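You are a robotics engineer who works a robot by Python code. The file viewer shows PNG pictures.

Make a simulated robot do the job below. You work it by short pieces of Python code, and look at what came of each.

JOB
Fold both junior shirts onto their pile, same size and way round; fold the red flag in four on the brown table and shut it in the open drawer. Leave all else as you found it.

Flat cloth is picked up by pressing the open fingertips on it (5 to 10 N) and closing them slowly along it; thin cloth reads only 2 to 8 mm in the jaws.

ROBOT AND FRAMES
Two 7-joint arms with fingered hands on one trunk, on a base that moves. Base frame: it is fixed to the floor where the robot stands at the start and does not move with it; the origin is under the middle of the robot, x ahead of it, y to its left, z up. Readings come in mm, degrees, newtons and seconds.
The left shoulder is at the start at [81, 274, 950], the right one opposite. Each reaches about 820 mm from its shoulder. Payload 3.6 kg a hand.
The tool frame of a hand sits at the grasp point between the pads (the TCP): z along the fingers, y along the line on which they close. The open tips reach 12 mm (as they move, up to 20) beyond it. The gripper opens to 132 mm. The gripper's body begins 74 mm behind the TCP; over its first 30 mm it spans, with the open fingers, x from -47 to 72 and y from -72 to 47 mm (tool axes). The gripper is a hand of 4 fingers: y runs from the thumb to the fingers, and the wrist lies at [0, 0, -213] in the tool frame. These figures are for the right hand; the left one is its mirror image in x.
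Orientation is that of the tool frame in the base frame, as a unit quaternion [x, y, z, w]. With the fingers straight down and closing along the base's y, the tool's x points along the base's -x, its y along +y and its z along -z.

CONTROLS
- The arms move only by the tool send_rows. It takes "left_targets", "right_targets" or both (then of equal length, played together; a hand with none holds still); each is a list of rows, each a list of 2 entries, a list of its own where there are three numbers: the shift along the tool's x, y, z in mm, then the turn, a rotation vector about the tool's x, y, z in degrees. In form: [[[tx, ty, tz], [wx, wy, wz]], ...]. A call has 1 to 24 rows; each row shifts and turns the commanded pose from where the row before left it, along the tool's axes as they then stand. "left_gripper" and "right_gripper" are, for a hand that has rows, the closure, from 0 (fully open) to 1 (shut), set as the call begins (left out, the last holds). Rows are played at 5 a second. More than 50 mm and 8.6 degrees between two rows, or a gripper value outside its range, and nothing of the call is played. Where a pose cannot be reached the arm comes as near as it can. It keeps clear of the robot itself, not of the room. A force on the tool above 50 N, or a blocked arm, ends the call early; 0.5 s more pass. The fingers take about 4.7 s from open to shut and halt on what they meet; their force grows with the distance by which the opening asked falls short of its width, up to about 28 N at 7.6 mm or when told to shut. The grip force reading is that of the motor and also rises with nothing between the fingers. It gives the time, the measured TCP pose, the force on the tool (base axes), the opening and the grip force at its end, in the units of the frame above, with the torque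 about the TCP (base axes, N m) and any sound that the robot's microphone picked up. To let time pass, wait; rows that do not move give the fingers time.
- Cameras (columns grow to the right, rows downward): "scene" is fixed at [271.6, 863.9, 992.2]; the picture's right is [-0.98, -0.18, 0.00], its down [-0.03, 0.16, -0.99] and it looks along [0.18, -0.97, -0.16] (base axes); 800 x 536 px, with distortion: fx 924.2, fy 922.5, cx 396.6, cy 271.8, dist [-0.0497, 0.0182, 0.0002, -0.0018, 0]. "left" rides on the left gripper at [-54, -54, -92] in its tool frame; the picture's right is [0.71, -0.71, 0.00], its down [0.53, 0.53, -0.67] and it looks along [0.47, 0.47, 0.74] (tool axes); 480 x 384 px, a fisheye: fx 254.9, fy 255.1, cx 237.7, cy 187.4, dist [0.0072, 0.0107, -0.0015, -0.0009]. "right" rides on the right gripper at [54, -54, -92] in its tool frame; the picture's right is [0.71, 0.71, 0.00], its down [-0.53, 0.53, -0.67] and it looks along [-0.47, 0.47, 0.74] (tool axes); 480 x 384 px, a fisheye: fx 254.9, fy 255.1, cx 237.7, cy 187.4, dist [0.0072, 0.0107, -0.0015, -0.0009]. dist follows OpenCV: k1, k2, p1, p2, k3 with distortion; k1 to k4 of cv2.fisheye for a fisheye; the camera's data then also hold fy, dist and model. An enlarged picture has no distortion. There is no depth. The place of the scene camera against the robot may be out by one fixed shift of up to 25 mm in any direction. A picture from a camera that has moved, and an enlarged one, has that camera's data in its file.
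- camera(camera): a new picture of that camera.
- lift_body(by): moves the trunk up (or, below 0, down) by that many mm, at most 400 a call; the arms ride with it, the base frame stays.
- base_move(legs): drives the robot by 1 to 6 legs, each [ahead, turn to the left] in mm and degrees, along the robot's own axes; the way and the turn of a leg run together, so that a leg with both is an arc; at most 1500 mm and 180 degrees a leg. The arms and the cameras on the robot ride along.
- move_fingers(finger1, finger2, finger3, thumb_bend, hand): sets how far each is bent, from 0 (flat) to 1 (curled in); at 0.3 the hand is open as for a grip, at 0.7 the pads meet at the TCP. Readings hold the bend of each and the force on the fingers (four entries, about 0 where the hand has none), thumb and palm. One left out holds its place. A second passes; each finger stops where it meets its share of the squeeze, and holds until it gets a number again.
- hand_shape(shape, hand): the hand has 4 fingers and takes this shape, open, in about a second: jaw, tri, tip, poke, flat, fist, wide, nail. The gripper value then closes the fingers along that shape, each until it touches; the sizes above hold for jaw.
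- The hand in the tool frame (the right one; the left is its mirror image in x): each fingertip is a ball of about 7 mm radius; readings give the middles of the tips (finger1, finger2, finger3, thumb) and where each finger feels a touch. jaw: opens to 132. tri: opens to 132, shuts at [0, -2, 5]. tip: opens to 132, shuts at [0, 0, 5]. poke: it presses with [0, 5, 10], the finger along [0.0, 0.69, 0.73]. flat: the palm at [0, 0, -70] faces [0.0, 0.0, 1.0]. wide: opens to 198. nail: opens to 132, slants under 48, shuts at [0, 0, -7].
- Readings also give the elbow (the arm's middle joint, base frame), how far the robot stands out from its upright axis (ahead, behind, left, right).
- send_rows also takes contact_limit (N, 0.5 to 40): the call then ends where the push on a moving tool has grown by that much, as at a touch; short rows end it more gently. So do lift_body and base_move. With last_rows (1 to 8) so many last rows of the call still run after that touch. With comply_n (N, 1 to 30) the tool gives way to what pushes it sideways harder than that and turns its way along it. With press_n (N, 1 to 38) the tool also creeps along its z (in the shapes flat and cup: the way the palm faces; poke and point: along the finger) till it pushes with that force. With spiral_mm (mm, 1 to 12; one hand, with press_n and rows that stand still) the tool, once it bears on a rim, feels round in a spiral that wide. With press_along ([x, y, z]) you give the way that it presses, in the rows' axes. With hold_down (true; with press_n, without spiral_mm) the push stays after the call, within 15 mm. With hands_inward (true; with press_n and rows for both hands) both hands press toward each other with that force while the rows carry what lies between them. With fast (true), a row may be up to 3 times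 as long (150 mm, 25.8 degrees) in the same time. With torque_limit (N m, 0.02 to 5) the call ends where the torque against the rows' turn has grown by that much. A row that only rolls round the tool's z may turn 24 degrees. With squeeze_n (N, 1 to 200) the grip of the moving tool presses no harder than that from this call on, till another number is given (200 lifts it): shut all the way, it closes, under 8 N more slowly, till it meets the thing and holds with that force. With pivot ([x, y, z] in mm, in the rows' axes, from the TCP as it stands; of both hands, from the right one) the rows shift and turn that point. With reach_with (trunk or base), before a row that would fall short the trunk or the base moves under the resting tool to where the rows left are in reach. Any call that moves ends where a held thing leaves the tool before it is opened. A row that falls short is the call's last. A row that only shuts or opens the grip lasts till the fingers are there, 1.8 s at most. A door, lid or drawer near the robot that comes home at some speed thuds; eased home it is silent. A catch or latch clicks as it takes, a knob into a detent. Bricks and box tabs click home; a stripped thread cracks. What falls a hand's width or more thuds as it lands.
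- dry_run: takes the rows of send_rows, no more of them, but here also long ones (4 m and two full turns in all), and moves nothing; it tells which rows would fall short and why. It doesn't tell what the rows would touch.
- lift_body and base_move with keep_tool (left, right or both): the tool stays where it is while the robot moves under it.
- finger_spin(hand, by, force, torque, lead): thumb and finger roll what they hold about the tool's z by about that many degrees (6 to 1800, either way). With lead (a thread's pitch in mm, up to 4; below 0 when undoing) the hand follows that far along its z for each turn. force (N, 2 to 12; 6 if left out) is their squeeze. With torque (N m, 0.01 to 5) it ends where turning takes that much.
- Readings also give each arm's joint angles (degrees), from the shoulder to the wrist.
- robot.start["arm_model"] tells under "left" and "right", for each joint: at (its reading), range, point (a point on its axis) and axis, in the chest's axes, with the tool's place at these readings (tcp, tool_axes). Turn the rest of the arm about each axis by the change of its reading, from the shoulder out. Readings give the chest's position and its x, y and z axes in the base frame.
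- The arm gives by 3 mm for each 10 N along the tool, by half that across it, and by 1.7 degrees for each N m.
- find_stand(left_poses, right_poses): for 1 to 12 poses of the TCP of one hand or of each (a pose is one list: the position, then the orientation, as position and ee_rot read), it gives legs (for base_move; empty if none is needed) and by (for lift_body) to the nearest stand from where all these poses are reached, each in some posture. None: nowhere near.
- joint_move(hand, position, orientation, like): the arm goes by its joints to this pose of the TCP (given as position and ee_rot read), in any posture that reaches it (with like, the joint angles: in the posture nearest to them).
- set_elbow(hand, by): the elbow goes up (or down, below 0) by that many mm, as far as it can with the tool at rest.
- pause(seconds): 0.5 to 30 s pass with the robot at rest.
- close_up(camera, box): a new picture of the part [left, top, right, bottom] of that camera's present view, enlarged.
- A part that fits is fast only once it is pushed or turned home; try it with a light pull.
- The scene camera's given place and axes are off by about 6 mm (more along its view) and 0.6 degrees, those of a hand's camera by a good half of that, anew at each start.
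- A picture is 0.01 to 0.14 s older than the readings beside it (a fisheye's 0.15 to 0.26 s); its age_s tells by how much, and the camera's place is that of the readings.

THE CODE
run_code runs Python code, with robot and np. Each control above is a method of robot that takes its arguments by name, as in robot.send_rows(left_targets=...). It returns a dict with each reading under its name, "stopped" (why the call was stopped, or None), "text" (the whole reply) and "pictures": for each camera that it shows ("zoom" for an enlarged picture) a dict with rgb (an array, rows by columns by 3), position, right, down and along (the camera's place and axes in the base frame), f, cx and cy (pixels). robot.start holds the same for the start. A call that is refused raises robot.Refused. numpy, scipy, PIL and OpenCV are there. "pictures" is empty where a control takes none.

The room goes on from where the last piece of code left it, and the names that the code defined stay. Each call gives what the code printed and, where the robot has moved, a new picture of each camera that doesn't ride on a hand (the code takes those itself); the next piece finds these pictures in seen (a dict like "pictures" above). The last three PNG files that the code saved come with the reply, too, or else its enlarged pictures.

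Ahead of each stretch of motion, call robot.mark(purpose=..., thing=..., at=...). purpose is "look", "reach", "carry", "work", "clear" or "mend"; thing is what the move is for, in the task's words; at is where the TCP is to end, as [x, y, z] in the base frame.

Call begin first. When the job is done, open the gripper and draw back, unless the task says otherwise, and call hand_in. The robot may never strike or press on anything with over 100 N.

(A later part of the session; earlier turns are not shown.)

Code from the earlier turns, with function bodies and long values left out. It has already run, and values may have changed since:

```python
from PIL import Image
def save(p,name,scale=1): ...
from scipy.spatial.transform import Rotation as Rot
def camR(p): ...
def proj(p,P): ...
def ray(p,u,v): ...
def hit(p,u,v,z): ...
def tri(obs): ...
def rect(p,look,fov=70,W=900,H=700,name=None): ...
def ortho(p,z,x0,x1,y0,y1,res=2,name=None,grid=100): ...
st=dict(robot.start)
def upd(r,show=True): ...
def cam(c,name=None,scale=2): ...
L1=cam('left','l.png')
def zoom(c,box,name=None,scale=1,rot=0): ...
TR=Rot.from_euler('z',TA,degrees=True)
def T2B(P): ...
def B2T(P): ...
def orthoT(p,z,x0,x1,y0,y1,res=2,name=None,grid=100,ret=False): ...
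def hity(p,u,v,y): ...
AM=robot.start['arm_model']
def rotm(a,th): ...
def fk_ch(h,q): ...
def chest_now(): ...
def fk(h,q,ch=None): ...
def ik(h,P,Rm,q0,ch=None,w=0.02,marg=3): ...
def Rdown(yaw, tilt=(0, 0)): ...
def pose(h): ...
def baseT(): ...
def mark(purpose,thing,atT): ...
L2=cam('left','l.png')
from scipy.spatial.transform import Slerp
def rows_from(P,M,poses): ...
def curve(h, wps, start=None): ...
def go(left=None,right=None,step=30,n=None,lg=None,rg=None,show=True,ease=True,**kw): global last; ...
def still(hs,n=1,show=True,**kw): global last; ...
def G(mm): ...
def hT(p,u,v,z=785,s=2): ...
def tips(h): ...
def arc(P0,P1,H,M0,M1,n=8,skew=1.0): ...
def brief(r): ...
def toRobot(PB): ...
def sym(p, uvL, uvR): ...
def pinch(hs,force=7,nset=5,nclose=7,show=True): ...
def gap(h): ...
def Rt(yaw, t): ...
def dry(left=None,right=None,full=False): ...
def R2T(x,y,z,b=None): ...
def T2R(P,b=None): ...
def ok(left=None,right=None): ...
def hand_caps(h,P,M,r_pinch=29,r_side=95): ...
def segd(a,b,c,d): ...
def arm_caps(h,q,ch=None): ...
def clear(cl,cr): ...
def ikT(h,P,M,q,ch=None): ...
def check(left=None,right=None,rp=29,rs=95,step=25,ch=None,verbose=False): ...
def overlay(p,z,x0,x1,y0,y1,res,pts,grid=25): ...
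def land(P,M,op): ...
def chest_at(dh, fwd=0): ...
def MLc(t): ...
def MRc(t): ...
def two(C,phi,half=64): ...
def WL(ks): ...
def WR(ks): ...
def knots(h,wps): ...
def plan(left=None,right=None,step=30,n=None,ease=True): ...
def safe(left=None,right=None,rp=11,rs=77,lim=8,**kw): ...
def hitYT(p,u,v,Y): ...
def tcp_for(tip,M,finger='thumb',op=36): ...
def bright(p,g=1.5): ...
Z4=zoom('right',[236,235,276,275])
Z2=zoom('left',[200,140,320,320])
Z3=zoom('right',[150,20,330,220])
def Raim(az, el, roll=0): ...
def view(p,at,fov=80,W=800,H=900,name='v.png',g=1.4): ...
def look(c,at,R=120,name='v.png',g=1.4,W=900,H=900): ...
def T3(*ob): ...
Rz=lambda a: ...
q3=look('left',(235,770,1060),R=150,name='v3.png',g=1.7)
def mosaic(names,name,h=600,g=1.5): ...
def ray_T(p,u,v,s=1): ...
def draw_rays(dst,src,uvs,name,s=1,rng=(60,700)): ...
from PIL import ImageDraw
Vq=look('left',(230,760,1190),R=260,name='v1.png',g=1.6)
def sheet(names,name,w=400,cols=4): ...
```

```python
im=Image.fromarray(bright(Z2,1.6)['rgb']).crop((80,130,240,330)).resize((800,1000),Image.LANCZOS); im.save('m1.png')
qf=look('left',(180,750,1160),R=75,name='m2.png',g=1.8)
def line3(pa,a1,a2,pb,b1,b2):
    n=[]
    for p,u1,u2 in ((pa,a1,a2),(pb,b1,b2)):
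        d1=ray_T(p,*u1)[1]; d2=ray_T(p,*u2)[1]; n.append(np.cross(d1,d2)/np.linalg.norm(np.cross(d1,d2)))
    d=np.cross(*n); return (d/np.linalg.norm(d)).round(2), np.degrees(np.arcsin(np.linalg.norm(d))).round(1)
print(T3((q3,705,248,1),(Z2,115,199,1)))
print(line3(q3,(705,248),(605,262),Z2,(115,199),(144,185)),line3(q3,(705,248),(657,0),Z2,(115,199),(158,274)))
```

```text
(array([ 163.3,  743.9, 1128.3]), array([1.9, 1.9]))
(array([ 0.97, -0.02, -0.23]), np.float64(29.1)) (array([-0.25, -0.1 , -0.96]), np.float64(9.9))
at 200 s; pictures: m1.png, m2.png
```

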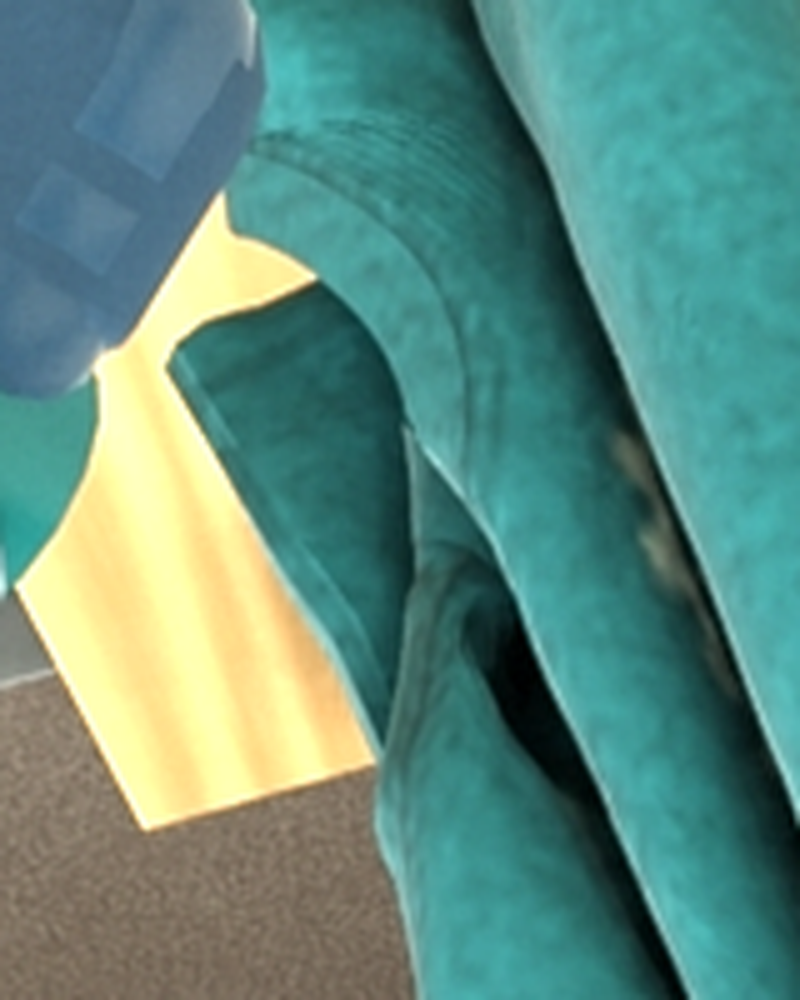

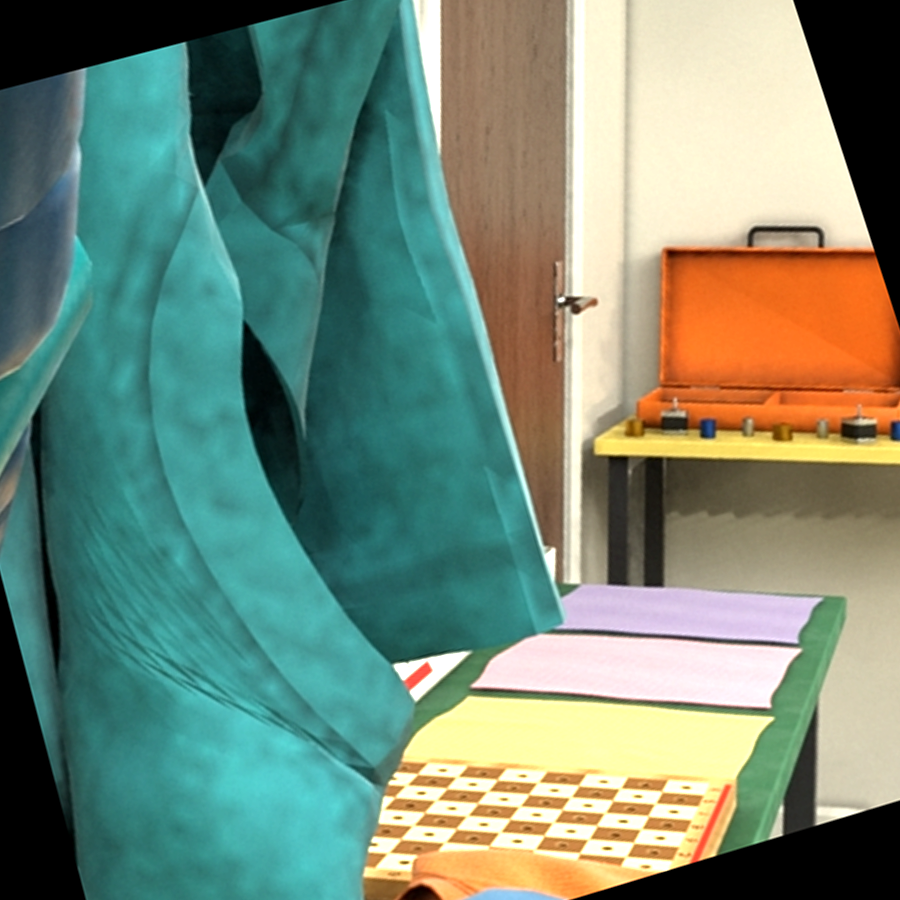

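```python
PR2=np.array([265,780,1437.]); MR2=Rdown(205,(12,0))
Gc=np.array([215,808,1146.]); ML=Raim(-48,0,-90)
mark('reach','teal junior shirt, hem corner',Gc)
r=safe(left=[(Gc-85*ML[:,2],ML)],right=[(PR2,MR2)],rp=26,step=20,lg=G(40))
L33=cam('left','l0.png'); R33=cam('right','r0.png')
qa=look('left',Gc+[10,-10,20],R=110,name='v1.png',g=1.6)
```

```text
n 9 hands (193.5, 'sideA', 'sideB', 5) arms (329.1, 'fore', 'sideB', 3) ik err 0.0 q end {'left': [40, 50, -62, 107, -149, -9, 117], 'right': [119, 25, -74, 45, -80, 106, 39]}
[7 rows] every row is in reach
t=203.3 stop=None baseT=[-273.1  683.9   17.6] chestz=1347.0
 left: T=[ 159.4  871.7 1146.3] z_ax=[ 0.67 -0.74  0.  ] y_ax=[-0.74 -0.67 -0.01] F=[-0.7  6.3 -3.5] open=38.9 ff=0.1 q=[43, 51, -67, 108, -130, -11, 100]
 right: T=[ 266.   780.4 1436.4] z_ax=[ 0.21 -0.   -0.98] y_ax=[-0.89 -0.42 -0.19] F=[ 0.1 -0.4 -1. ] open=0.0 ff=28.3 q=[119, 25, -74, 46, -80, 106, 39]
  >> stops so far: 1, the hardest at 52 N
at 204 s; pictures: scene, l0.png, r0.png, v1.png
```

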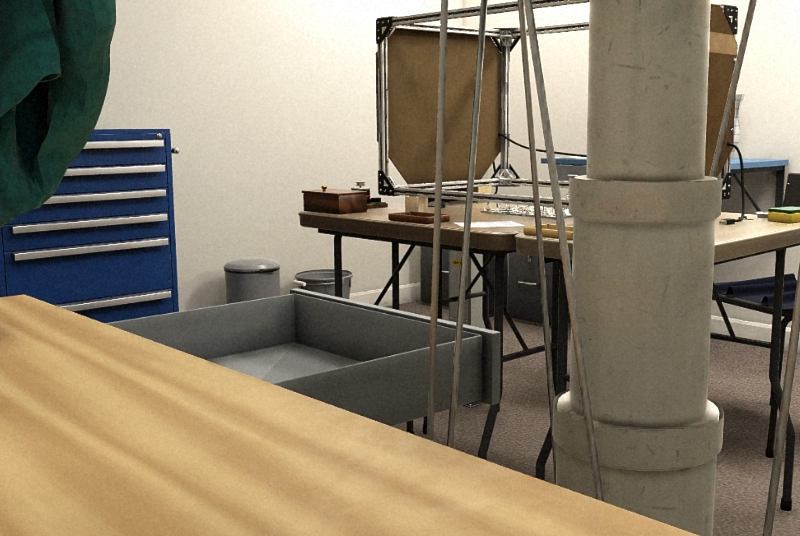

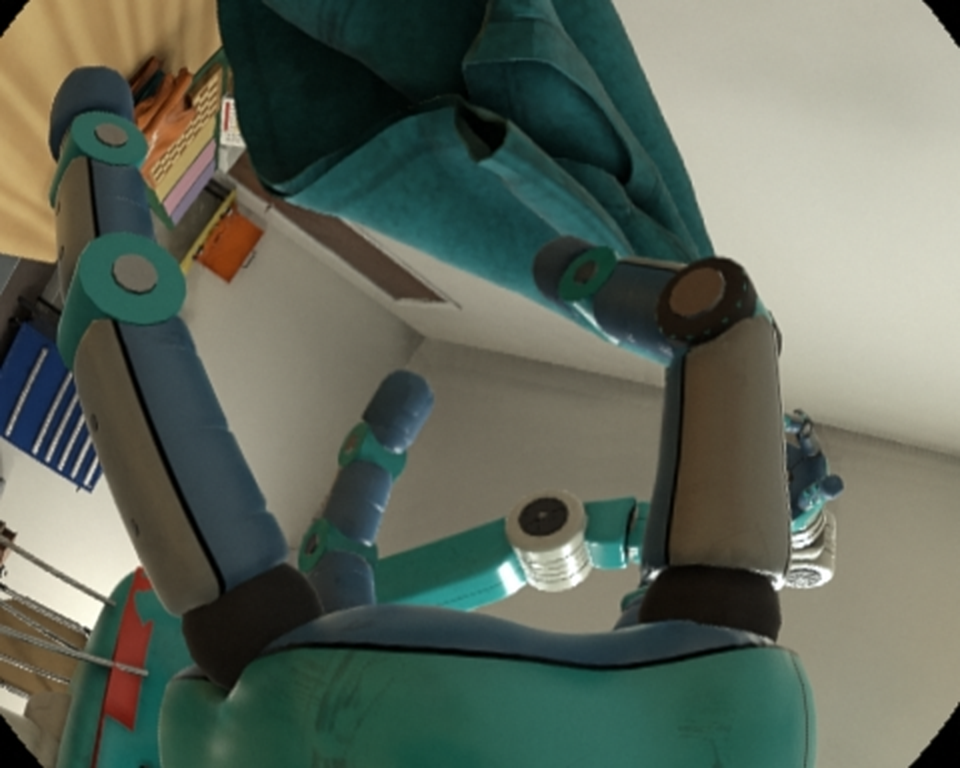

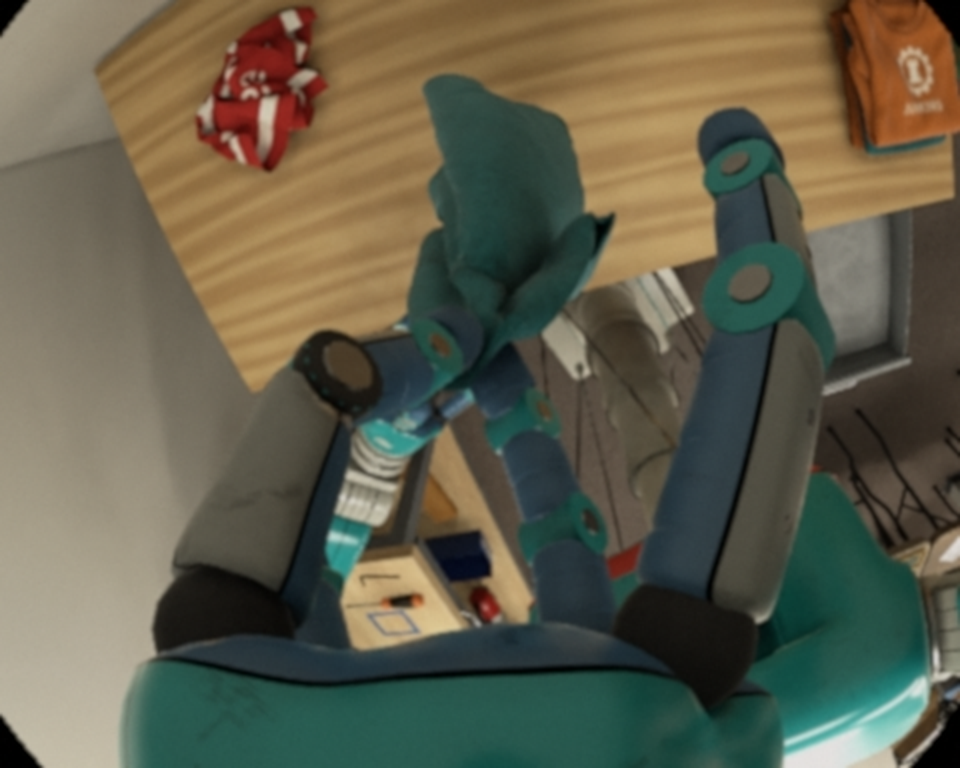

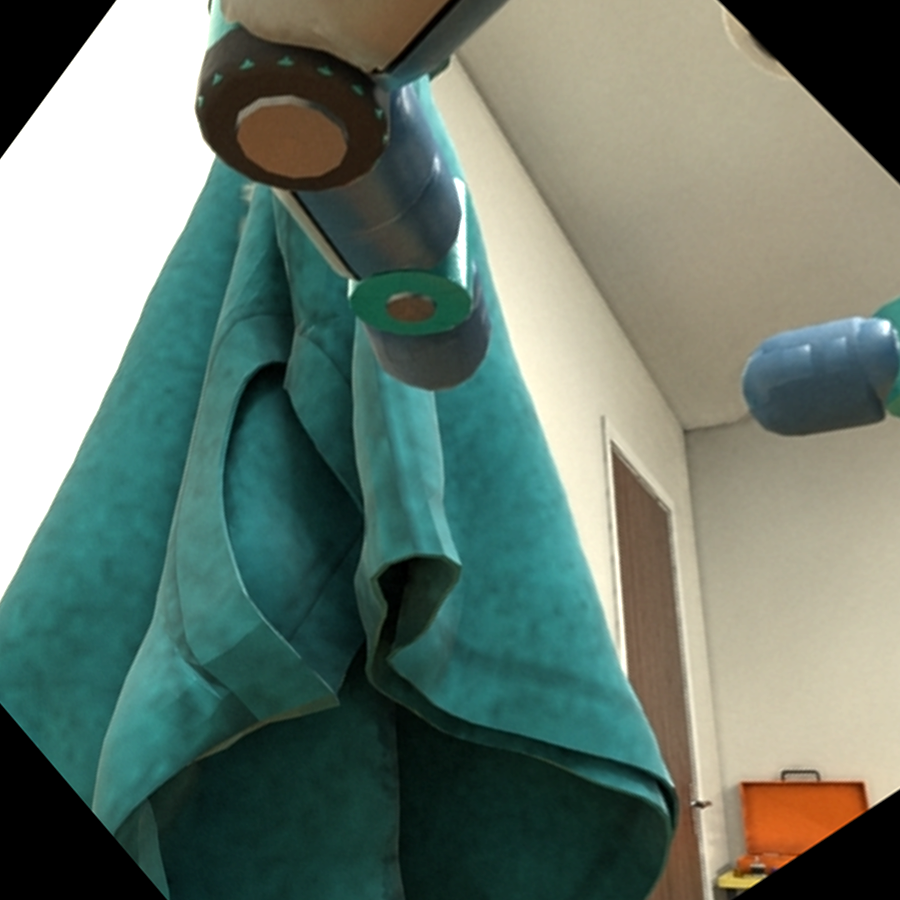

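```python
qb=look('left',Gc+[10,-10,20],R=110,name='v1.png',g=1.6)
print(B2T(qb['position']).round(1))
PRn=pose('right')[0]
def along_ray(p,u,v,ts=(120,140,160,180,200)):
    o,d=ray_T(p,u,v); d/=np.linalg.norm(d)
    for t in ts:
        X=o+t*d; print('   ',t,X.round(1),'r',np.linalg.norm((X-PRn)[:2]).round(1),'d',np.linalg.norm(X-PRn).round(1))
print('corner'); along_ray(qb,420,557)
print('collar tip'); along_ray(qb,338,700)
print(np.abs(qa['rgb'].astype(int)-qb['rgb']).mean())
print([B2T(np.array(t)).round() for t in st['left_fingertips']])
```

```text
[ 139.   977.  1091.5]
corner
    120 [ 193.2  873.7 1119.6] r 118.3 d 338.2
    140 [ 202.2  856.4 1124.2] r 99.2 d 327.5
    160 [ 211.3  839.2 1128.9] r 80.3 d 317.8
    180 [ 220.3  822.  1133.6] r 61.8 d 309.0
    200 [ 229.3  804.8 1138.3] r 44.0 d 301.4
collar tip
    120 [ 203.7  876.4 1100.8] r 114.4 d 354.5
    140 [ 214.5  859.6 1102.4] r 94.5 d 347.1
    160 [ 225.3  842.8 1103.9] r 74.5 d 340.7
    180 [ 236.1  826.1 1105.5] r 54.6 d 335.4
    200 [ 246.9  809.3 1107. ] r 34.6 d 331.2
11.173580658436213
[array([-492.,  884.,  -10.]), array([-413.,  824.,    5.]), array([-375.,  732.,   -8.]), array([-455.,  791.,    5.])]
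at 207 s; pictures: v1.png
```

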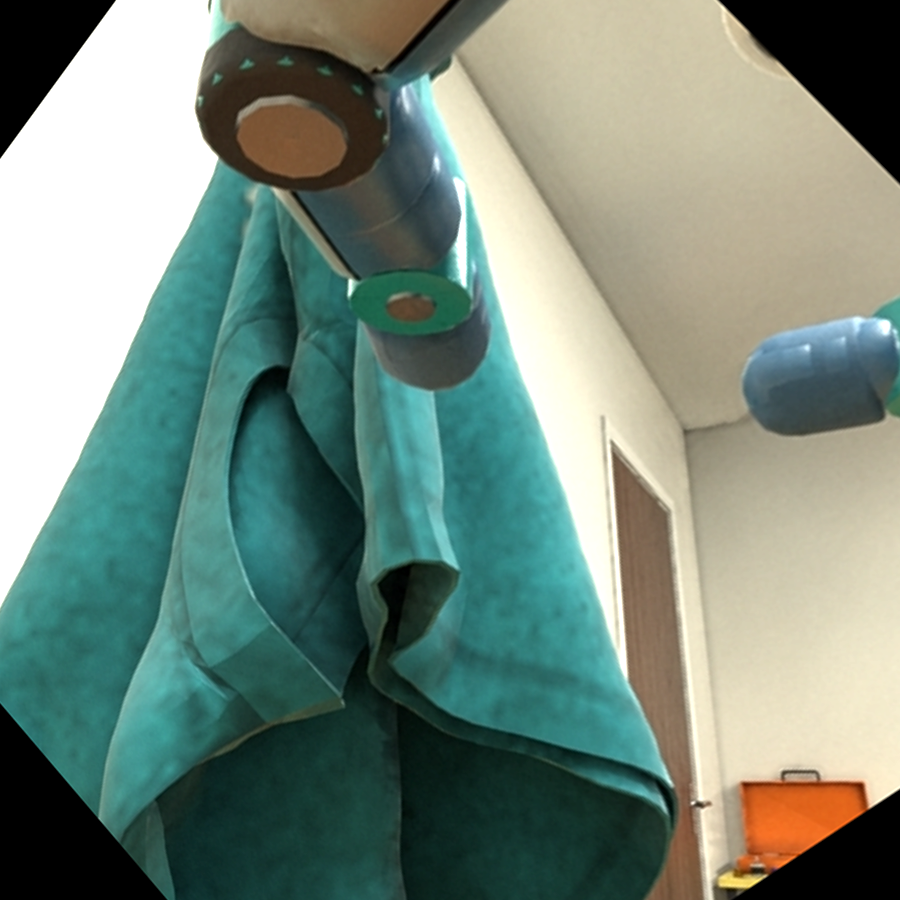

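```python
Gc=np.array([225.5,822.5,1150.]); ML=Raim(-48,0,-90)
mark('reach','teal junior shirt, hem corner',Gc)
r=go(left=[(Gc-42*ML[:,2],ML)],step=15)
qc=look('left',Gc+[0,0,-5],R=70,name='v1.png',g=1.6)
print(B2T(qc['position']).round(1),qc['f'])
L34=cam('left','l0.png')
```

```text
t=207.8 stop=None baseT=[-273.1  683.9   17.6] chestz=1346.8
 left: T=[ 197.6  853.9 1149.3] z_ax=[ 0.67 -0.74  0.  ] y_ax=[-0.74 -0.67  0.  ] F=[-0.4  6.1 -3.8] open=38.9 ff=0.1 q=[49, 46, -69, 100, -129, -12, 101]
 right: T=[ 266.1  780.2 1436.2] z_ax=[ 0.21 -0.   -0.98] y_ax=[-0.89 -0.42 -0.19] F=[ 0.1 -0.4 -1.2] open=0.0 ff=27.9 q=[119, 25, -74, 46, -80, 106, 39]
  >> stops so far: 1, the hardest at 52 N
[ 176.5  959.2 1094.6] 987.380846016652
at 208 s; pictures: scene, v1.png, l0.png
```

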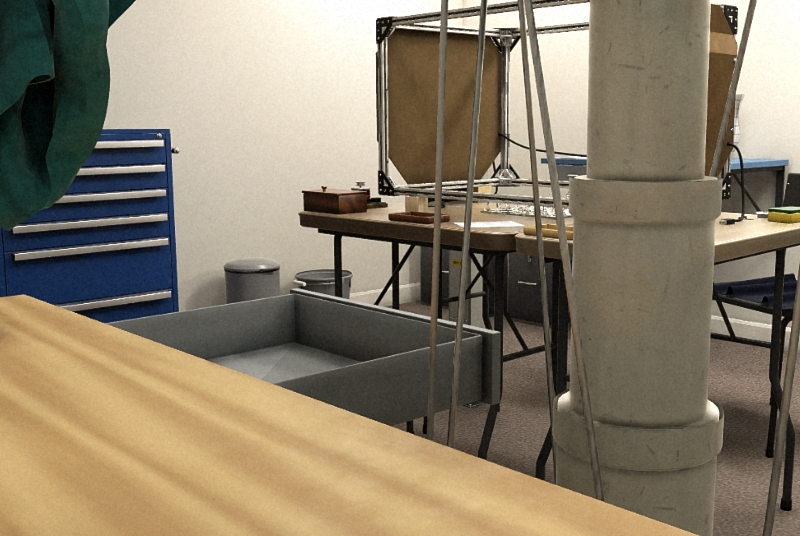

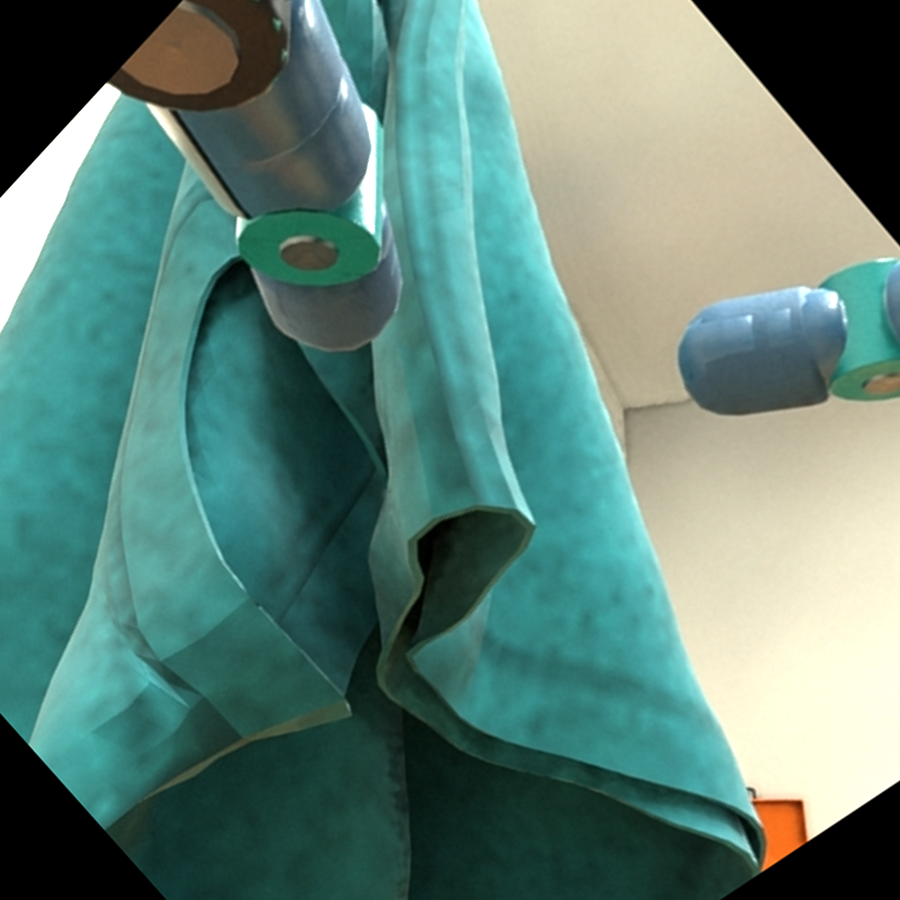

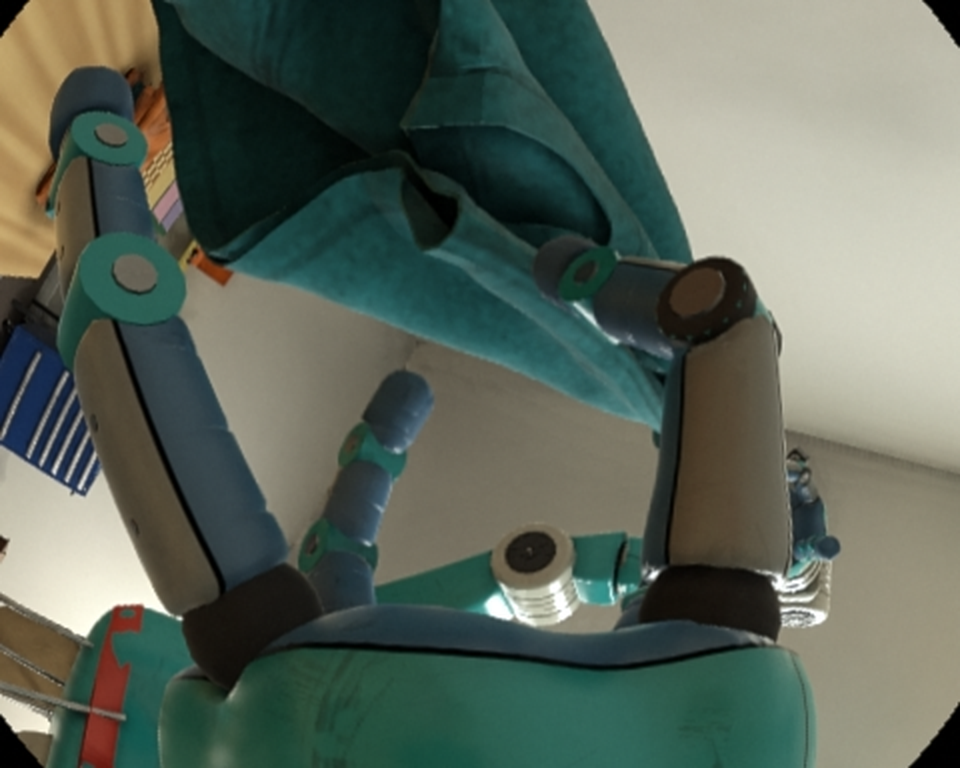

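```python
for nm,a,b in [('right corner',(459,571),(534,524)),('top',(412,560),(478,508)),('left',(372,582),(411,541)),('deep',(370,675),(379,672)),('collar tip',(343,705),(350,711)),('inner',(388,657),(408,655)),('far right',(675,815),(765,850))]:
    X,e=T3((qb,*a,1),(qc,*b,1)); P,M=pose('left'); print(nm,X,e,'tool',(M.T@(X-Gc)).round(1))
```

```text
right corner [ 212.5  820.4 1131.4] [1.2 1.2] tool [-18.6  11.1  -7.2]
top [ 218.2  830.  1132. ] [1. 1.] tool [-18.    0.4 -10.5]
left [ 231.3  822.9 1130.1] [0.9 0.9] tool [-19.9  -4.6   3.6]
deep [ 251.4  788.5 1115.2] [0.6 0.6] tool [-34.9   3.6  42.5]
collar tip [ 252.1  799.1 1107.5] [0.6 0.6] tool [-42.5  -4.1  35.1]
inner [ 244.   792.7 1118.1] [0. 0.] tool [-31.9   6.3  34.5]
far right [ 188.2  749.5 1083.6] [1. 1.] tool [-66.4  76.6  29.1]
at 208 s; pictures: none, as the robot has not moved
```

```python
Gc2=Gc+9*ML[:,2]+3*ML[:,1]+np.array([0,0,1.])
mark('reach','teal junior shirt, hem corner',Gc2)
r=go(left=[(Gc2,ML)],step=14,show=False)
r=still(['left'],1,left_gripper=1)
print(gap('left'),st['left_fingertips'])
qd=look('left',Gc2+[0,0,-5],R=60,name='v1.png',g=1.6)
```

```text
t=212.3 stop=None baseT=[-273.1  683.9   17.6] chestz=1346.6
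 left: T=[ 229.3  813.9 1151.1] z_ax=[ 0.67 -0.74  0.  ] y_ax=[-0.74 -0.67  0.  ] F=[-0.4  6.1 -3.8] open=0.0 ff=27.9 q=[51, 37, -67, 93, -131, -8, 102]
 right: T=[ 265.9  780.3 1436.3] z_ax=[ 0.21 -0.   -0.98] y_ax=[-0.89 -0.42 -0.19] F=[ 0.3 -0.3 -1. ] open=0.0 ff=28.3 q=[119, 25, -74, 46, -80, 106, 39]
  >> stops so far: 1, the hardest at 52 N
11.5 [[-86.8, 0.3, -1.5], [-0.2, 4.9, 9.9], [86.9, -1.7, -1.7], [-0.4, -6.6, 7.0]]
at 213 s; pictures: scene, v1.png
```

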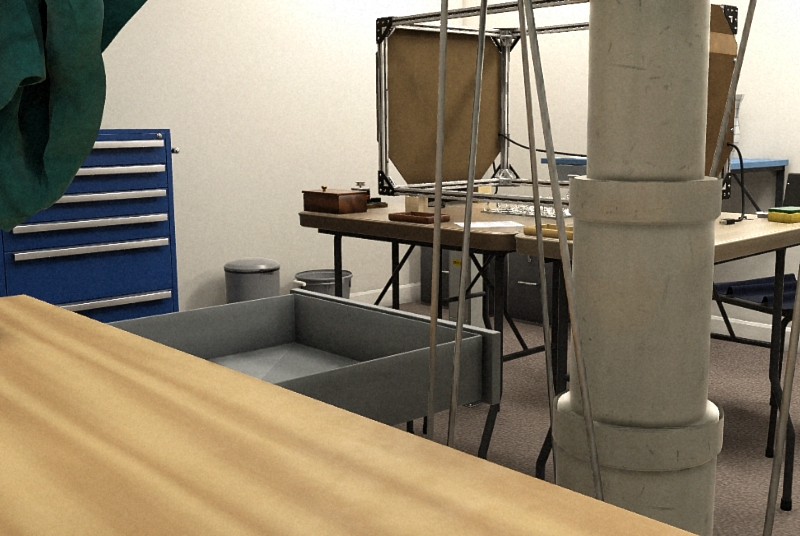

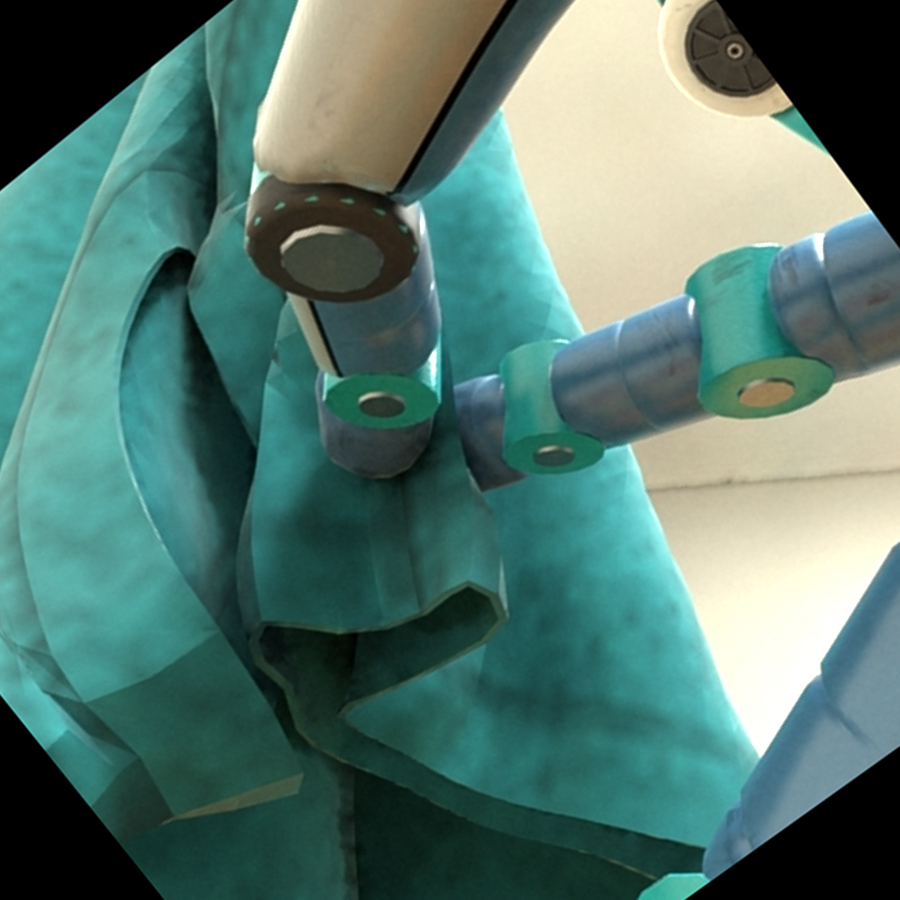

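```python
PL0,ML0=pose('left'); PR0,MR0=pose('right')
PR1=np.array([275,650,1440.]); MR1=Rdown(165,(25,0)); ML1=Raim(-10,-45,0)
d0=PL0-PR0; d1=np.array([15,282,-10.])
def slerp_vec(a,b,t):
    na,nb=np.linalg.norm(a),np.linalg.norm(b); a_=a/na; b_=b/nb; w=np.arccos(np.clip(a_@b_,-1,1))
    return (np.sin((1-t)*w)*a_+np.sin(t*w)*b_)/np.sin(w)*(na*(1-t)+nb*t)
def slerp_M(A,B,t): return Slerp([0,1],Rot.from_matrix([A,B]))(t).as_matrix()
Lw=[];Rw=[]
for t in np.linspace(0,1,7)[1:]:
    pr=PR0*(1-t)+PR1*t; d=slerp_vec(d0,d1,t); d*= (np.linalg.norm(d)-6*np.sin(np.pi*t))/np.linalg.norm(d)
    d[0]-=25*np.sin(np.pi*t); d*=283/np.linalg.norm(d)
    Rw.append((pr,slerp_M(MR0,MR1,t))); Lw.append((pr+d,slerp_M(ML0,ML1,t)))
print([l[0].round().tolist() for l in Lw])
mark('work','teal junior shirt, spread it',Lw[-1][0])
r=safe(left=Lw,right=Rw,step=25)
print(gap('left'),gap('right'))
```

```text
[[225.0, 856.0, 1175.0], [225.0, 893.0, 1206.0], [232.0, 922.0, 1249.0], [246.0, 940.0, 1302.0], [266.0, 944.0, 1364.0], [290.0, 932.0, 1430.0]]
n 16 hands (115.0, 'sideA', 'sideB', 15) arms (224.6, 'palm', 'fore', 15) ik err 8.8 q end {'left': [145, 36, -146, 84, -163, -19, 146], 'right': [115, 55, -75, 87, -84, 100, 89]}
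[13 rows] left hand would fall short: row 11, 12, 13 (row 11: joint 3, 5 at its end (1 is at the shoulder); short by 19.0 mm and 4.0 degrees; another posture of the arm reaches the last pose; with reach_with the robot looks for a place from which the rows are in reach)
NOT RUN
11.5 9.7
at 213 s; pictures: scene
```

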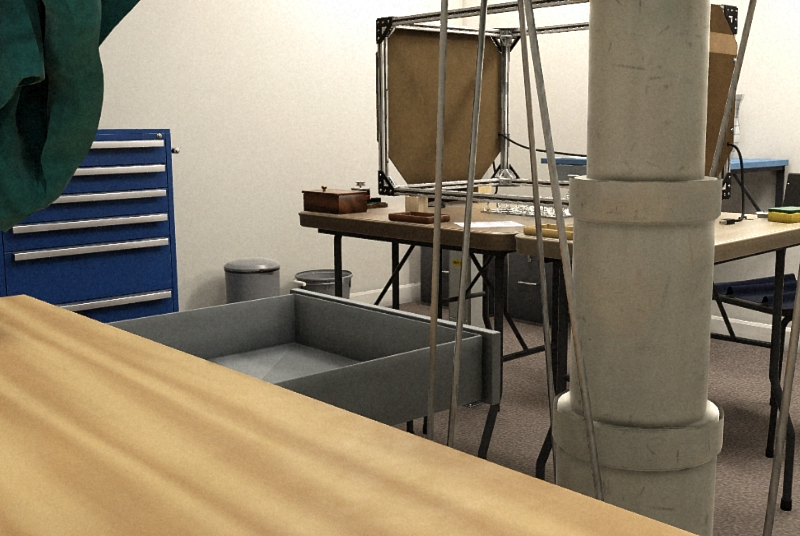

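```python
print(AM['left']['range'])
def show(h,q):
    p,Rq,a,b=fk(h,np.array(q,float))
    a=np.array(a)
    print(q,'tcp',B2T(p).round(),'elbow',B2T(a[3]).round(),'wrist',B2T(a[5]).round(),'z',(TR.as_matrix().T@Rq)[:,2].round(2))
for q in ([48,72,-63,128,-160,23,105],[51,37,-67,93,-131,-8,102],[145,36,-146,84,-163,-19,146]): show('left',q)
print(st['left_elbow'] if 'left_elbow' in st else [k for k in st])
for q0 in ([50,30,-60,80,-60,40,30],[90,30,-80,80,-60,60,30],[120,40,-80,80,-60,60,100],[60,20,-70,80,-130,60,60]):
    q,e,ea=ikT('left',np.array([290,932,1430.]),ML1,np.array(q0,float)); print(np.round(q),round(e,1),round(ea,1)); show('left',np.round(q).tolist())
```

```text
[[-66.0, 170.0], [-23.0, 147.0], [-147.0, 147.0], [2.0, 144.0], [-164.0, 164.0], [-115.0, 115.0], [-172.0, 172.0]]
[48, 72, -63, 128, -160, 23, 105] tcp [ 130.  975. 1174.] elbow [-251. 1264. 1306.] wrist [ -43. 1070. 1253.] z [ 0.81 -0.45 -0.37]
[51, 37, -67, 93, -131, -8, 102] tcp [ 231.  818. 1156.] elbow [-130. 1159. 1205.] wrist [  87.  975. 1154.] z [ 0.68 -0.73  0.01]
[145, 36, -146, 84, -163, -19, 146] tcp [ 290.  930. 1417.] elbow [-143. 1023. 1630.] wrist [ 132.  993. 1546.] z [ 0.74 -0.29 -0.61]
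[-94.0, 455.1, 1204.0]
[105.  44. -67.  78. -96.  68.  34.] 0.0 0.0
[105.0, 44.0, -67.0, 78.0, -96.0, 68.0, 34.0] tcp [ 291.  930. 1431.] elbow [ -77. 1124. 1489.] wrist [ 141.  958. 1581.] z [ 0.7  -0.13 -0.7 ]
[114.  46. -82.  78. -86.  59.  34.] 0.0 0.0
[114.0, 46.0, -82.0, 78.0, -86.0, 59.0, 34.0] tcp [ 290.  927. 1435.] elbow [ -94. 1115. 1527.] wrist [ 141.  955. 1583.] z [ 0.7  -0.13 -0.7 ]
[117.  47. -88.  78. -82.  56.  34.] 0.0 0.0
[117.0, 47.0, -88.0, 78.0, -82.0, 56.0, 34.0] tcp [ 290.  937. 1432.] elbow [-101. 1114. 1538.] wrist [ 142.  963. 1582.] z [ 0.7  -0.12 -0.7 ]
[  96.   38.  -49.   78. -109.   80.   31.] 0.0 0.0
[96.0, 38.0, -49.0, 78.0, -109.0, 80.0, 31.0] tcp [ 289.  927. 1434.] elbow [ -55. 1116. 1444.] wrist [ 139.  953. 1583.] z [ 0.7  -0.12 -0.7 ]
at 213 s; pictures: none, as the robot has not moved
```

```python
ors=[(-55,-16,-78),(-52,-28,-62),(-45,-36,-46),(-36,-42,-30),(-25,-45,-15),(-12,-45,-3)]
Lw=[(l[0],Raim(*o)) for l,o in zip(Lw,ors)]
mark('work','teal junior shirt, spread it',Lw[-1][0])
r=safe(left=Lw,right=Rw,step=25)
print(gap('left'),gap('right'))
L35=cam('left','l0.png'); R35=cam('right','r0.png')
```

```text
n 17 hands (114.6, 'sideA', 'sideB', 16) arms (227.1, 'palm', 'fore', 16) ik err 8.1 q end {'left': [145, 36, -146, 82, -163, -20, 148], 'right': [115, 55, -75, 87, -84, 100, 89]}
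[14 rows] left hand would fall short: row 12, 13, 14 (row 12: joint 3, 5 at its end (1 is at the shoulder); short by 23.0 mm and 4.0 degrees; another posture of the arm reaches the last pose; with reach_with the robot looks for a place from which the rows are in reach)
NOT RUN
11.5 9.7
at 214 s; pictures: scene, l0.png, r0.png
```

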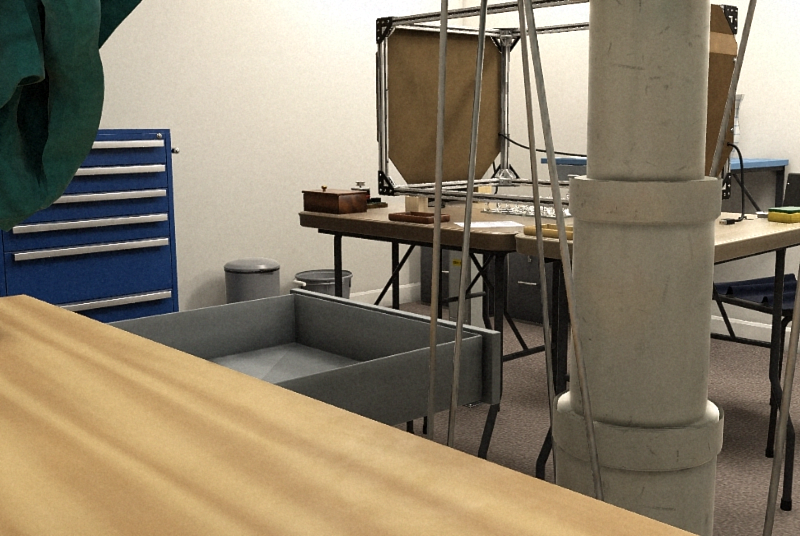

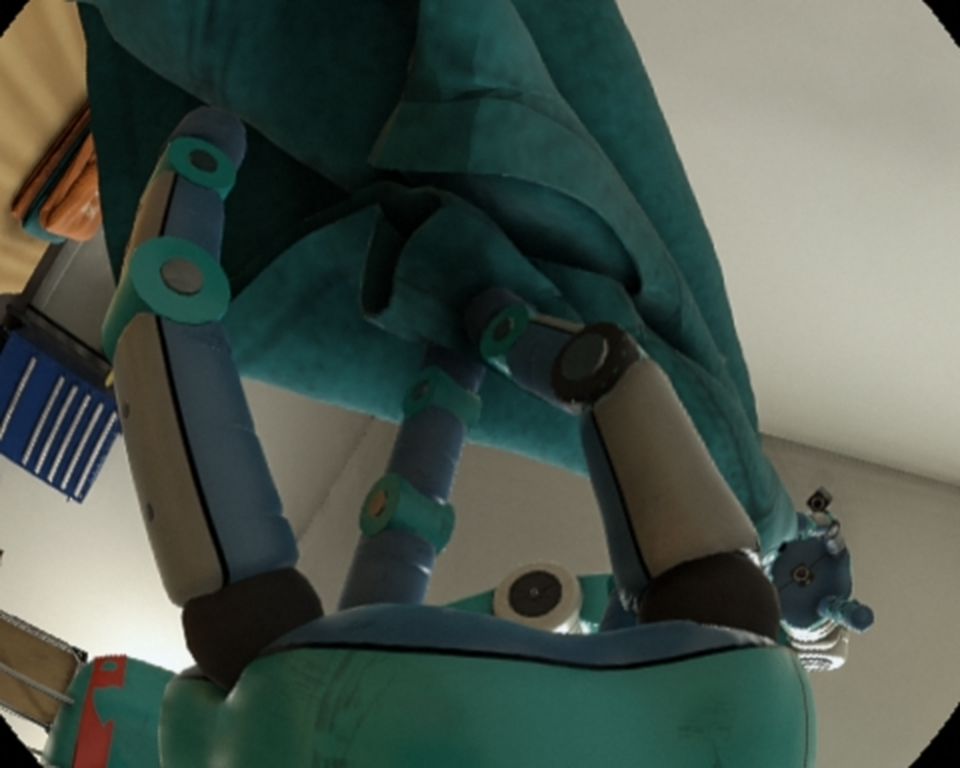

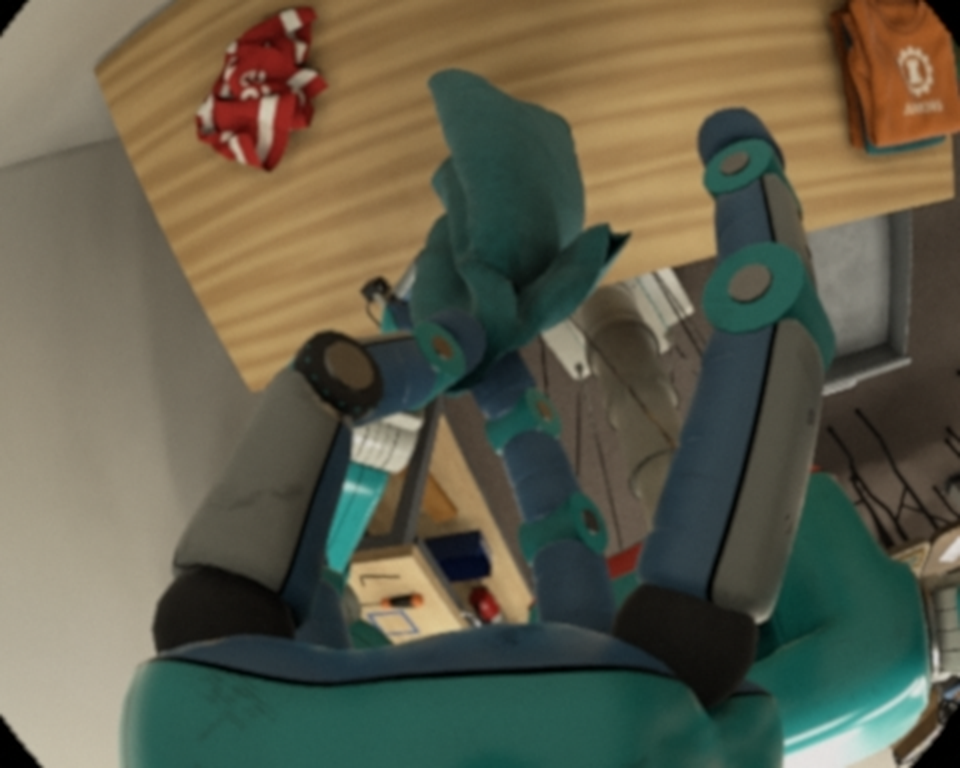

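```python
def trace(h,wps,step=25,other=None):
    out,_=plan(**{h:wps},step=step); q=np.array(st[h+'_joint angles'])
    for P,M in out[h]:
        q,e,ea=ikT(h,P,M,q); print(P.round(),np.round(q).astype(int),round(e,1))
trace('left',Lw,40)
import itertools
res=[]
for o1 in [(-62,-8,-85),(-66,-15,-80),(-60,-20,-90),(-70,-5,-75),(-62,-12,-60),(-62,-12,-100)]:
    ors=[o1,(o1[0]-2,-24,-66),(-58,-34,-50),(-45,-42,-34),(-30,-45,-18),(-12,-45,-3)]
    Lw2=[(l[0],Raim(*o)) for l,o in zip(Lw,ors)]
    print(o1); check(left=Lw2,right=Rw,rp=11,rs=85); dry(left=Lw2,right=Rw)
```

```text
[ 228.  823. 1155.] [  57   40  -73   94 -131   -9  105] 0.0
[ 227.  834. 1161.] [  65   44  -81   95 -132  -10  109] 0.0
[ 226.  847. 1169.] [  74   48  -90   95 -134  -12  115] 0.0
[ 225.  861. 1178.] [  84   50 -100   95 -136  -14  120] 0.0
[ 225.  877. 1190.] [  92   51 -106   97 -139  -13  122] 0.0
[ 225.  892. 1205.] [ 101   52 -114   98 -142  -13  124] 0.0
[ 227.  908. 1225.] [ 110   52 -122   99 -145  -13  126] 0.0
[ 232.  923. 1250.] [ 119   50 -129   98 -147  -14  129] 0.0
[ 240.  935. 1281.] [ 129   47 -138   96 -149  -16  132] 0.0
[ 250.  941. 1314.] [ 137   42 -144   94 -151  -19  136] 0.0
[ 262.  944. 1349.] [ 141   39 -146   89 -163  -21  148] 0.1
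[ 272.  943. 1381.] [ 143   38 -146   87 -163  -21  147] 3.9
[ 282.  939. 1408.] [ 144   37 -146   85 -163  -21  147] 6.4
[ 290.  932. 1430.] [ 145   36 -146   82 -163  -20  148] 8.1
(-62, -8, -85)
n 21 hands (100.8, 'sideA', 'sideB', 20) arms (227.1, 'palm', 'fore', 20) ik err 8.1 q end {'left': [145, 36, -146, 82, -163, -20, 148], 'right': [115, 55, -75, 87, -84, 100, 89]}
[15 rows] left hand would fall short: row 13, 14, 15 (row 13: joint 3, 5 at its end (1 is at the shoulder); short by 12.0 mm and 3.0 degrees; another posture of the arm reaches the last pose; with reach_with the robot looks for a place from which the rows are in reach)
(-66, -15, -80)
n 21 hands (100.8, 'sideA', 'sideB', 20) arms (227.1, 'palm', 'fore', 20) ik err 8.1 q end {'left': [145, 36, -146, 82, -163, -20, 148], 'right': [115, 55, -75, 87, -84, 100, 89]}
[15 rows] left hand would fall short: row 13, 14, 15 (row 13: joint 3, 5 at its end (1 is at the shoulder); short by 12.0 mm and 2.0 degrees; another posture of the arm reaches the last pose; with reach_with the robot looks for a place from which the rows are in reach)
(-60, -20, -90)
n 22 hands (100.8, 'sideA', 'sideB', 21) arms (227.1, 'palm', 'fore', 21) ik err 8.1 q end {'left': [145, 36, -146, 82, -163, -20, 148], 'right': [115, 55, -75, 87, -84, 100, 89]}
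[16 rows] left hand would fall short: row 14, 15, 16 (row 14: joint 3, 5 at its end (1 is at the shoulder); short by 11.0 mm and 3.0 degrees; another posture of the arm reaches the last pose; with reach_with the robot looks for a place from which the rows are in reach)
(-70, -5, -75)
n 22 hands (100.8, 'sideA', 'sideB', 21) arms (227.1, 'palm', 'fore', 21) ik err 8.1 q end {'left': [145, 36, -146, 82, -163, -20, 148], 'right': [115, 55, -75, 87, -84, 100, 89]}
[16 rows] left hand would fall short: row 14, 15, 16 (row 14: joint 3, 5 at its end (1 is at the shoulder); short by 11.0 mm and 3.0 degrees; another posture of the arm reaches the last pose; with reach_with the robot looks for a place from which the rows are in reach)
(-62, -12, -60)
n 22 hands (100.8, 'sideA', 'sideB', 21) arms (227.1, 'palm', 'fore', 21) ik err 8.1 q end {'left': [145, 36, -146, 82, -163, -20, 148], 'right': [115, 55, -75, 87, -84, 100, 89]}
[16 rows] left hand would fall short: row 14, 15, 16 (row 14: joint 3, 5 at its end (1 is at the shoulder); short by 11.0 mm and 3.0 degrees; another posture of the arm reaches the last pose; with reach_with the robot looks for a place from which the rows are in reach)
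(-62, -12, -100)
n 24 hands (100.8, 'sideA', 'sideB', 23) arms (227.1, 'palm', 'fore', 23) ik err 8.1 q end {'left': [145, 36, -146, 82, -163, -20, 148], 'right': [115, 55, -75, 87, -84, 100, 89]}
[17 rows] left hand would fall short: row 15, 16, 17 (row 15: joint 3, 5 at its end (1 is at the shoulder); short by 11.0 mm and 3.0 degrees; another posture of the arm reaches the last pose; with reach_with the robot looks for a place from which the rows are in reach)
at 216 s; pictures: scene
```

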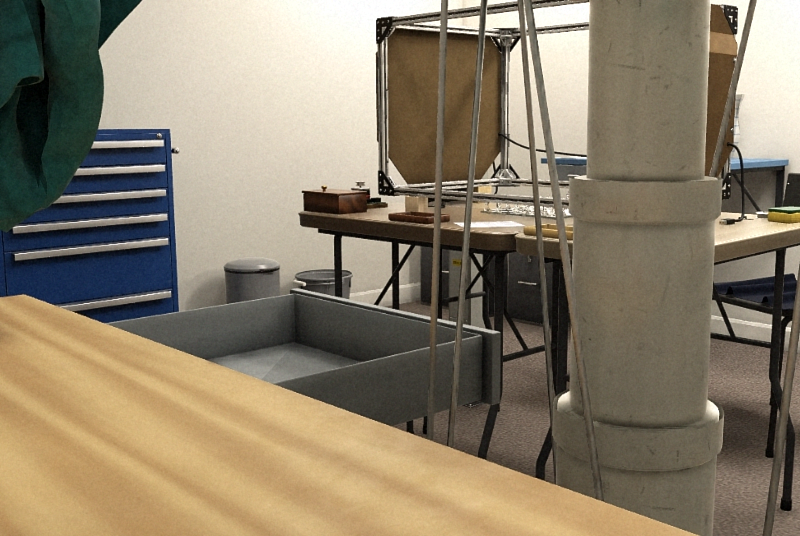

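```python
q0=np.array(st['left_joint angles'])
Pm=np.array([225,950,1265.]); Mm=Raim(-38,-35,-42)
for like in ([65,50,-60,100,-115,45,55],[60,45,-50,100,-120,50,55]):
    qm,e,ea=ikT('left',Pm,Mm,np.array(like,float)); print(np.round(qm),e,ea)
    for t in np.linspace(0,1,6):
        p,Rq,a,b=fk('left',q0*(1-t)+qm*t); pT=B2T(p); print('  ',pT.round(),np.linalg.norm(pT-PR0).round(),B2T(a[3]).round())
    q=qm
    for P,M in [(np.array([255,950,1350.]),Raim(-25,-42,-20)),(np.array([290,932,1430.]),Raim(-12,-45,-3))]:
        q,e,ea=ikT('left',P,M,q); print(np.round(q),round(e,1))
```

```text
[ 67.  56. -51. 103. -97.  47.  46.] 0.01594954868083057 0.010787358025677967
   [ 229.  814. 1153.] 288.0 [-130. 1159. 1204.]
   [ 250.  848. 1170.] 275.0 [-128. 1174. 1229.]
   [ 259.  879. 1191.] 265.0 [-129. 1188. 1254.]
   [ 258.  907. 1214.] 256.0 [-132. 1200. 1280.]
   [ 246.  930. 1239.] 249.0 [-137. 1211. 1305.]
   [ 225.  950. 1265.] 245.0 [-145. 1221. 1331.]
[ 85.  52. -55.  95. -99.  62.  41.] 0.0
[ 100.   42.  -58.   77. -100.   73.   33.] 0.0
[  61.   51.  -42.  103. -101.   54.   45.] 0.015465225974026017 0.010292690863268433
   [ 229.  814. 1153.] 288.0 [-130. 1159. 1204.]
   [ 252.  847. 1171.] 274.0 [-129. 1171. 1223.]
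   [ 262.  878. 1192.] 263.0 [-130. 1182. 1241.]
   [ 260.  905. 1215.] 254.0 [-132. 1193. 1260.]
   [ 248.  929. 1239.] 247.0 [-135. 1203. 1279.]
   [ 225.  950. 1265.] 245.0 [-141. 1212. 1299.]
[  80.   48.  -46.   94. -104.   68.   40.] 0.0
[  96.   39.  -51.   77. -106.   78.   32.] 0.0
at 216 s; pictures: none, as the robot has not moved
```

```python
Pm=np.array([200,955,1258.]); Mm=Raim(-38,-35,-42)
qm,e,ea=ikT('left',Pm,Mm,np.array([65,52,-52,102,-105,48,50.]))
def jmove(h,P,M,like):
    r=robot.joint_move(hand=h,position=T2B(np.array(P,float)).tolist(),orientation=Rot.from_matrix(TR.as_matrix()@M).as_quat().tolist(),like=[float(x) for x in like])
    return upd(r)
mark('work','teal junior shirt, spread it',[290,932,1430])
r=jmove('left',Pm,Mm,qm)
print(gap('left'),gap('right'))
if not r['stopped']:
    PR0,MR0=pose('right')
    Lw=[(np.array([240,962,1340.]),Raim(-25,-42,-22)),(np.array([290,932,1430.]),ML1)]
    Rw=[(np.array([270,712,1438.]),slerp_M(MR0,MR1,0.5)),(PR1,MR1)]
    r=safe(left=Lw,right=Rw,step=25)
    print(gap('left'),gap('right'))
L35=cam('left','l0.png'); R35=cam('right','r0.png')
```

```text
t=218.4 stop=None baseT=[-273.1  683.9   17.6] chestz=1348.8
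 left: T=[ 200.6  955.7 1257.9] z_ax=[ 0.65 -0.5  -0.58] y_ax=[-0.75 -0.26 -0.61] F=[-0.8  4.7 -2.3] open=0.0 ff=28.1 q=[62, 58, -47, 109, -100, 49, 48]
 right: T=[ 266.2  780.3 1435.9] z_ax=[ 0.21 -0.   -0.98] y_ax=[-0.89 -0.42 -0.19] F=[ 0.  -0.2 -1. ] open=0.0 ff=28.2 q=[119, 26, -74, 46, -80, 106, 39]
  >> stops so far: 1, the hardest at 52 N
10.0 9.7
n 8 hands (109.9, 'sideA', 'sideB', 2) arms (224.2, 'palm', 'fore', 7) ik err 0.0 q end {'left': [99, 41, -56, 78, -104, 75, 33], 'right': [115, 55, -74, 87, -84, 100, 89]}
[6 rows] every row is in reach
t=221.1 stop=None baseT=[-273.1  683.9   17.6] chestz=1348.8
 left: T=[ 290.2  932.2 1429.5] z_ax=[ 0.7  -0.13 -0.71] y_ax=[-0.7   0.12 -0.71] F=[-0.9  4.  -1.2] open=0.0 ff=27.8 q=[99, 41, -56, 78, -104, 76, 33]
 right: T=[ 274.4  649.9 1439.4] z_ax=[ 0.42  0.   -0.91] y_ax=[-0.88  0.26 -0.4 ] F=[-0.   0.9 -0.4] open=0.0 ff=27.9 q=[115, 55, -74, 87, -84, 100, 89]
  >> stops so far: 1, the hardest at 52 N
9.1 10.3
at 222 s; pictures: scene, l0.png, r0.png
```

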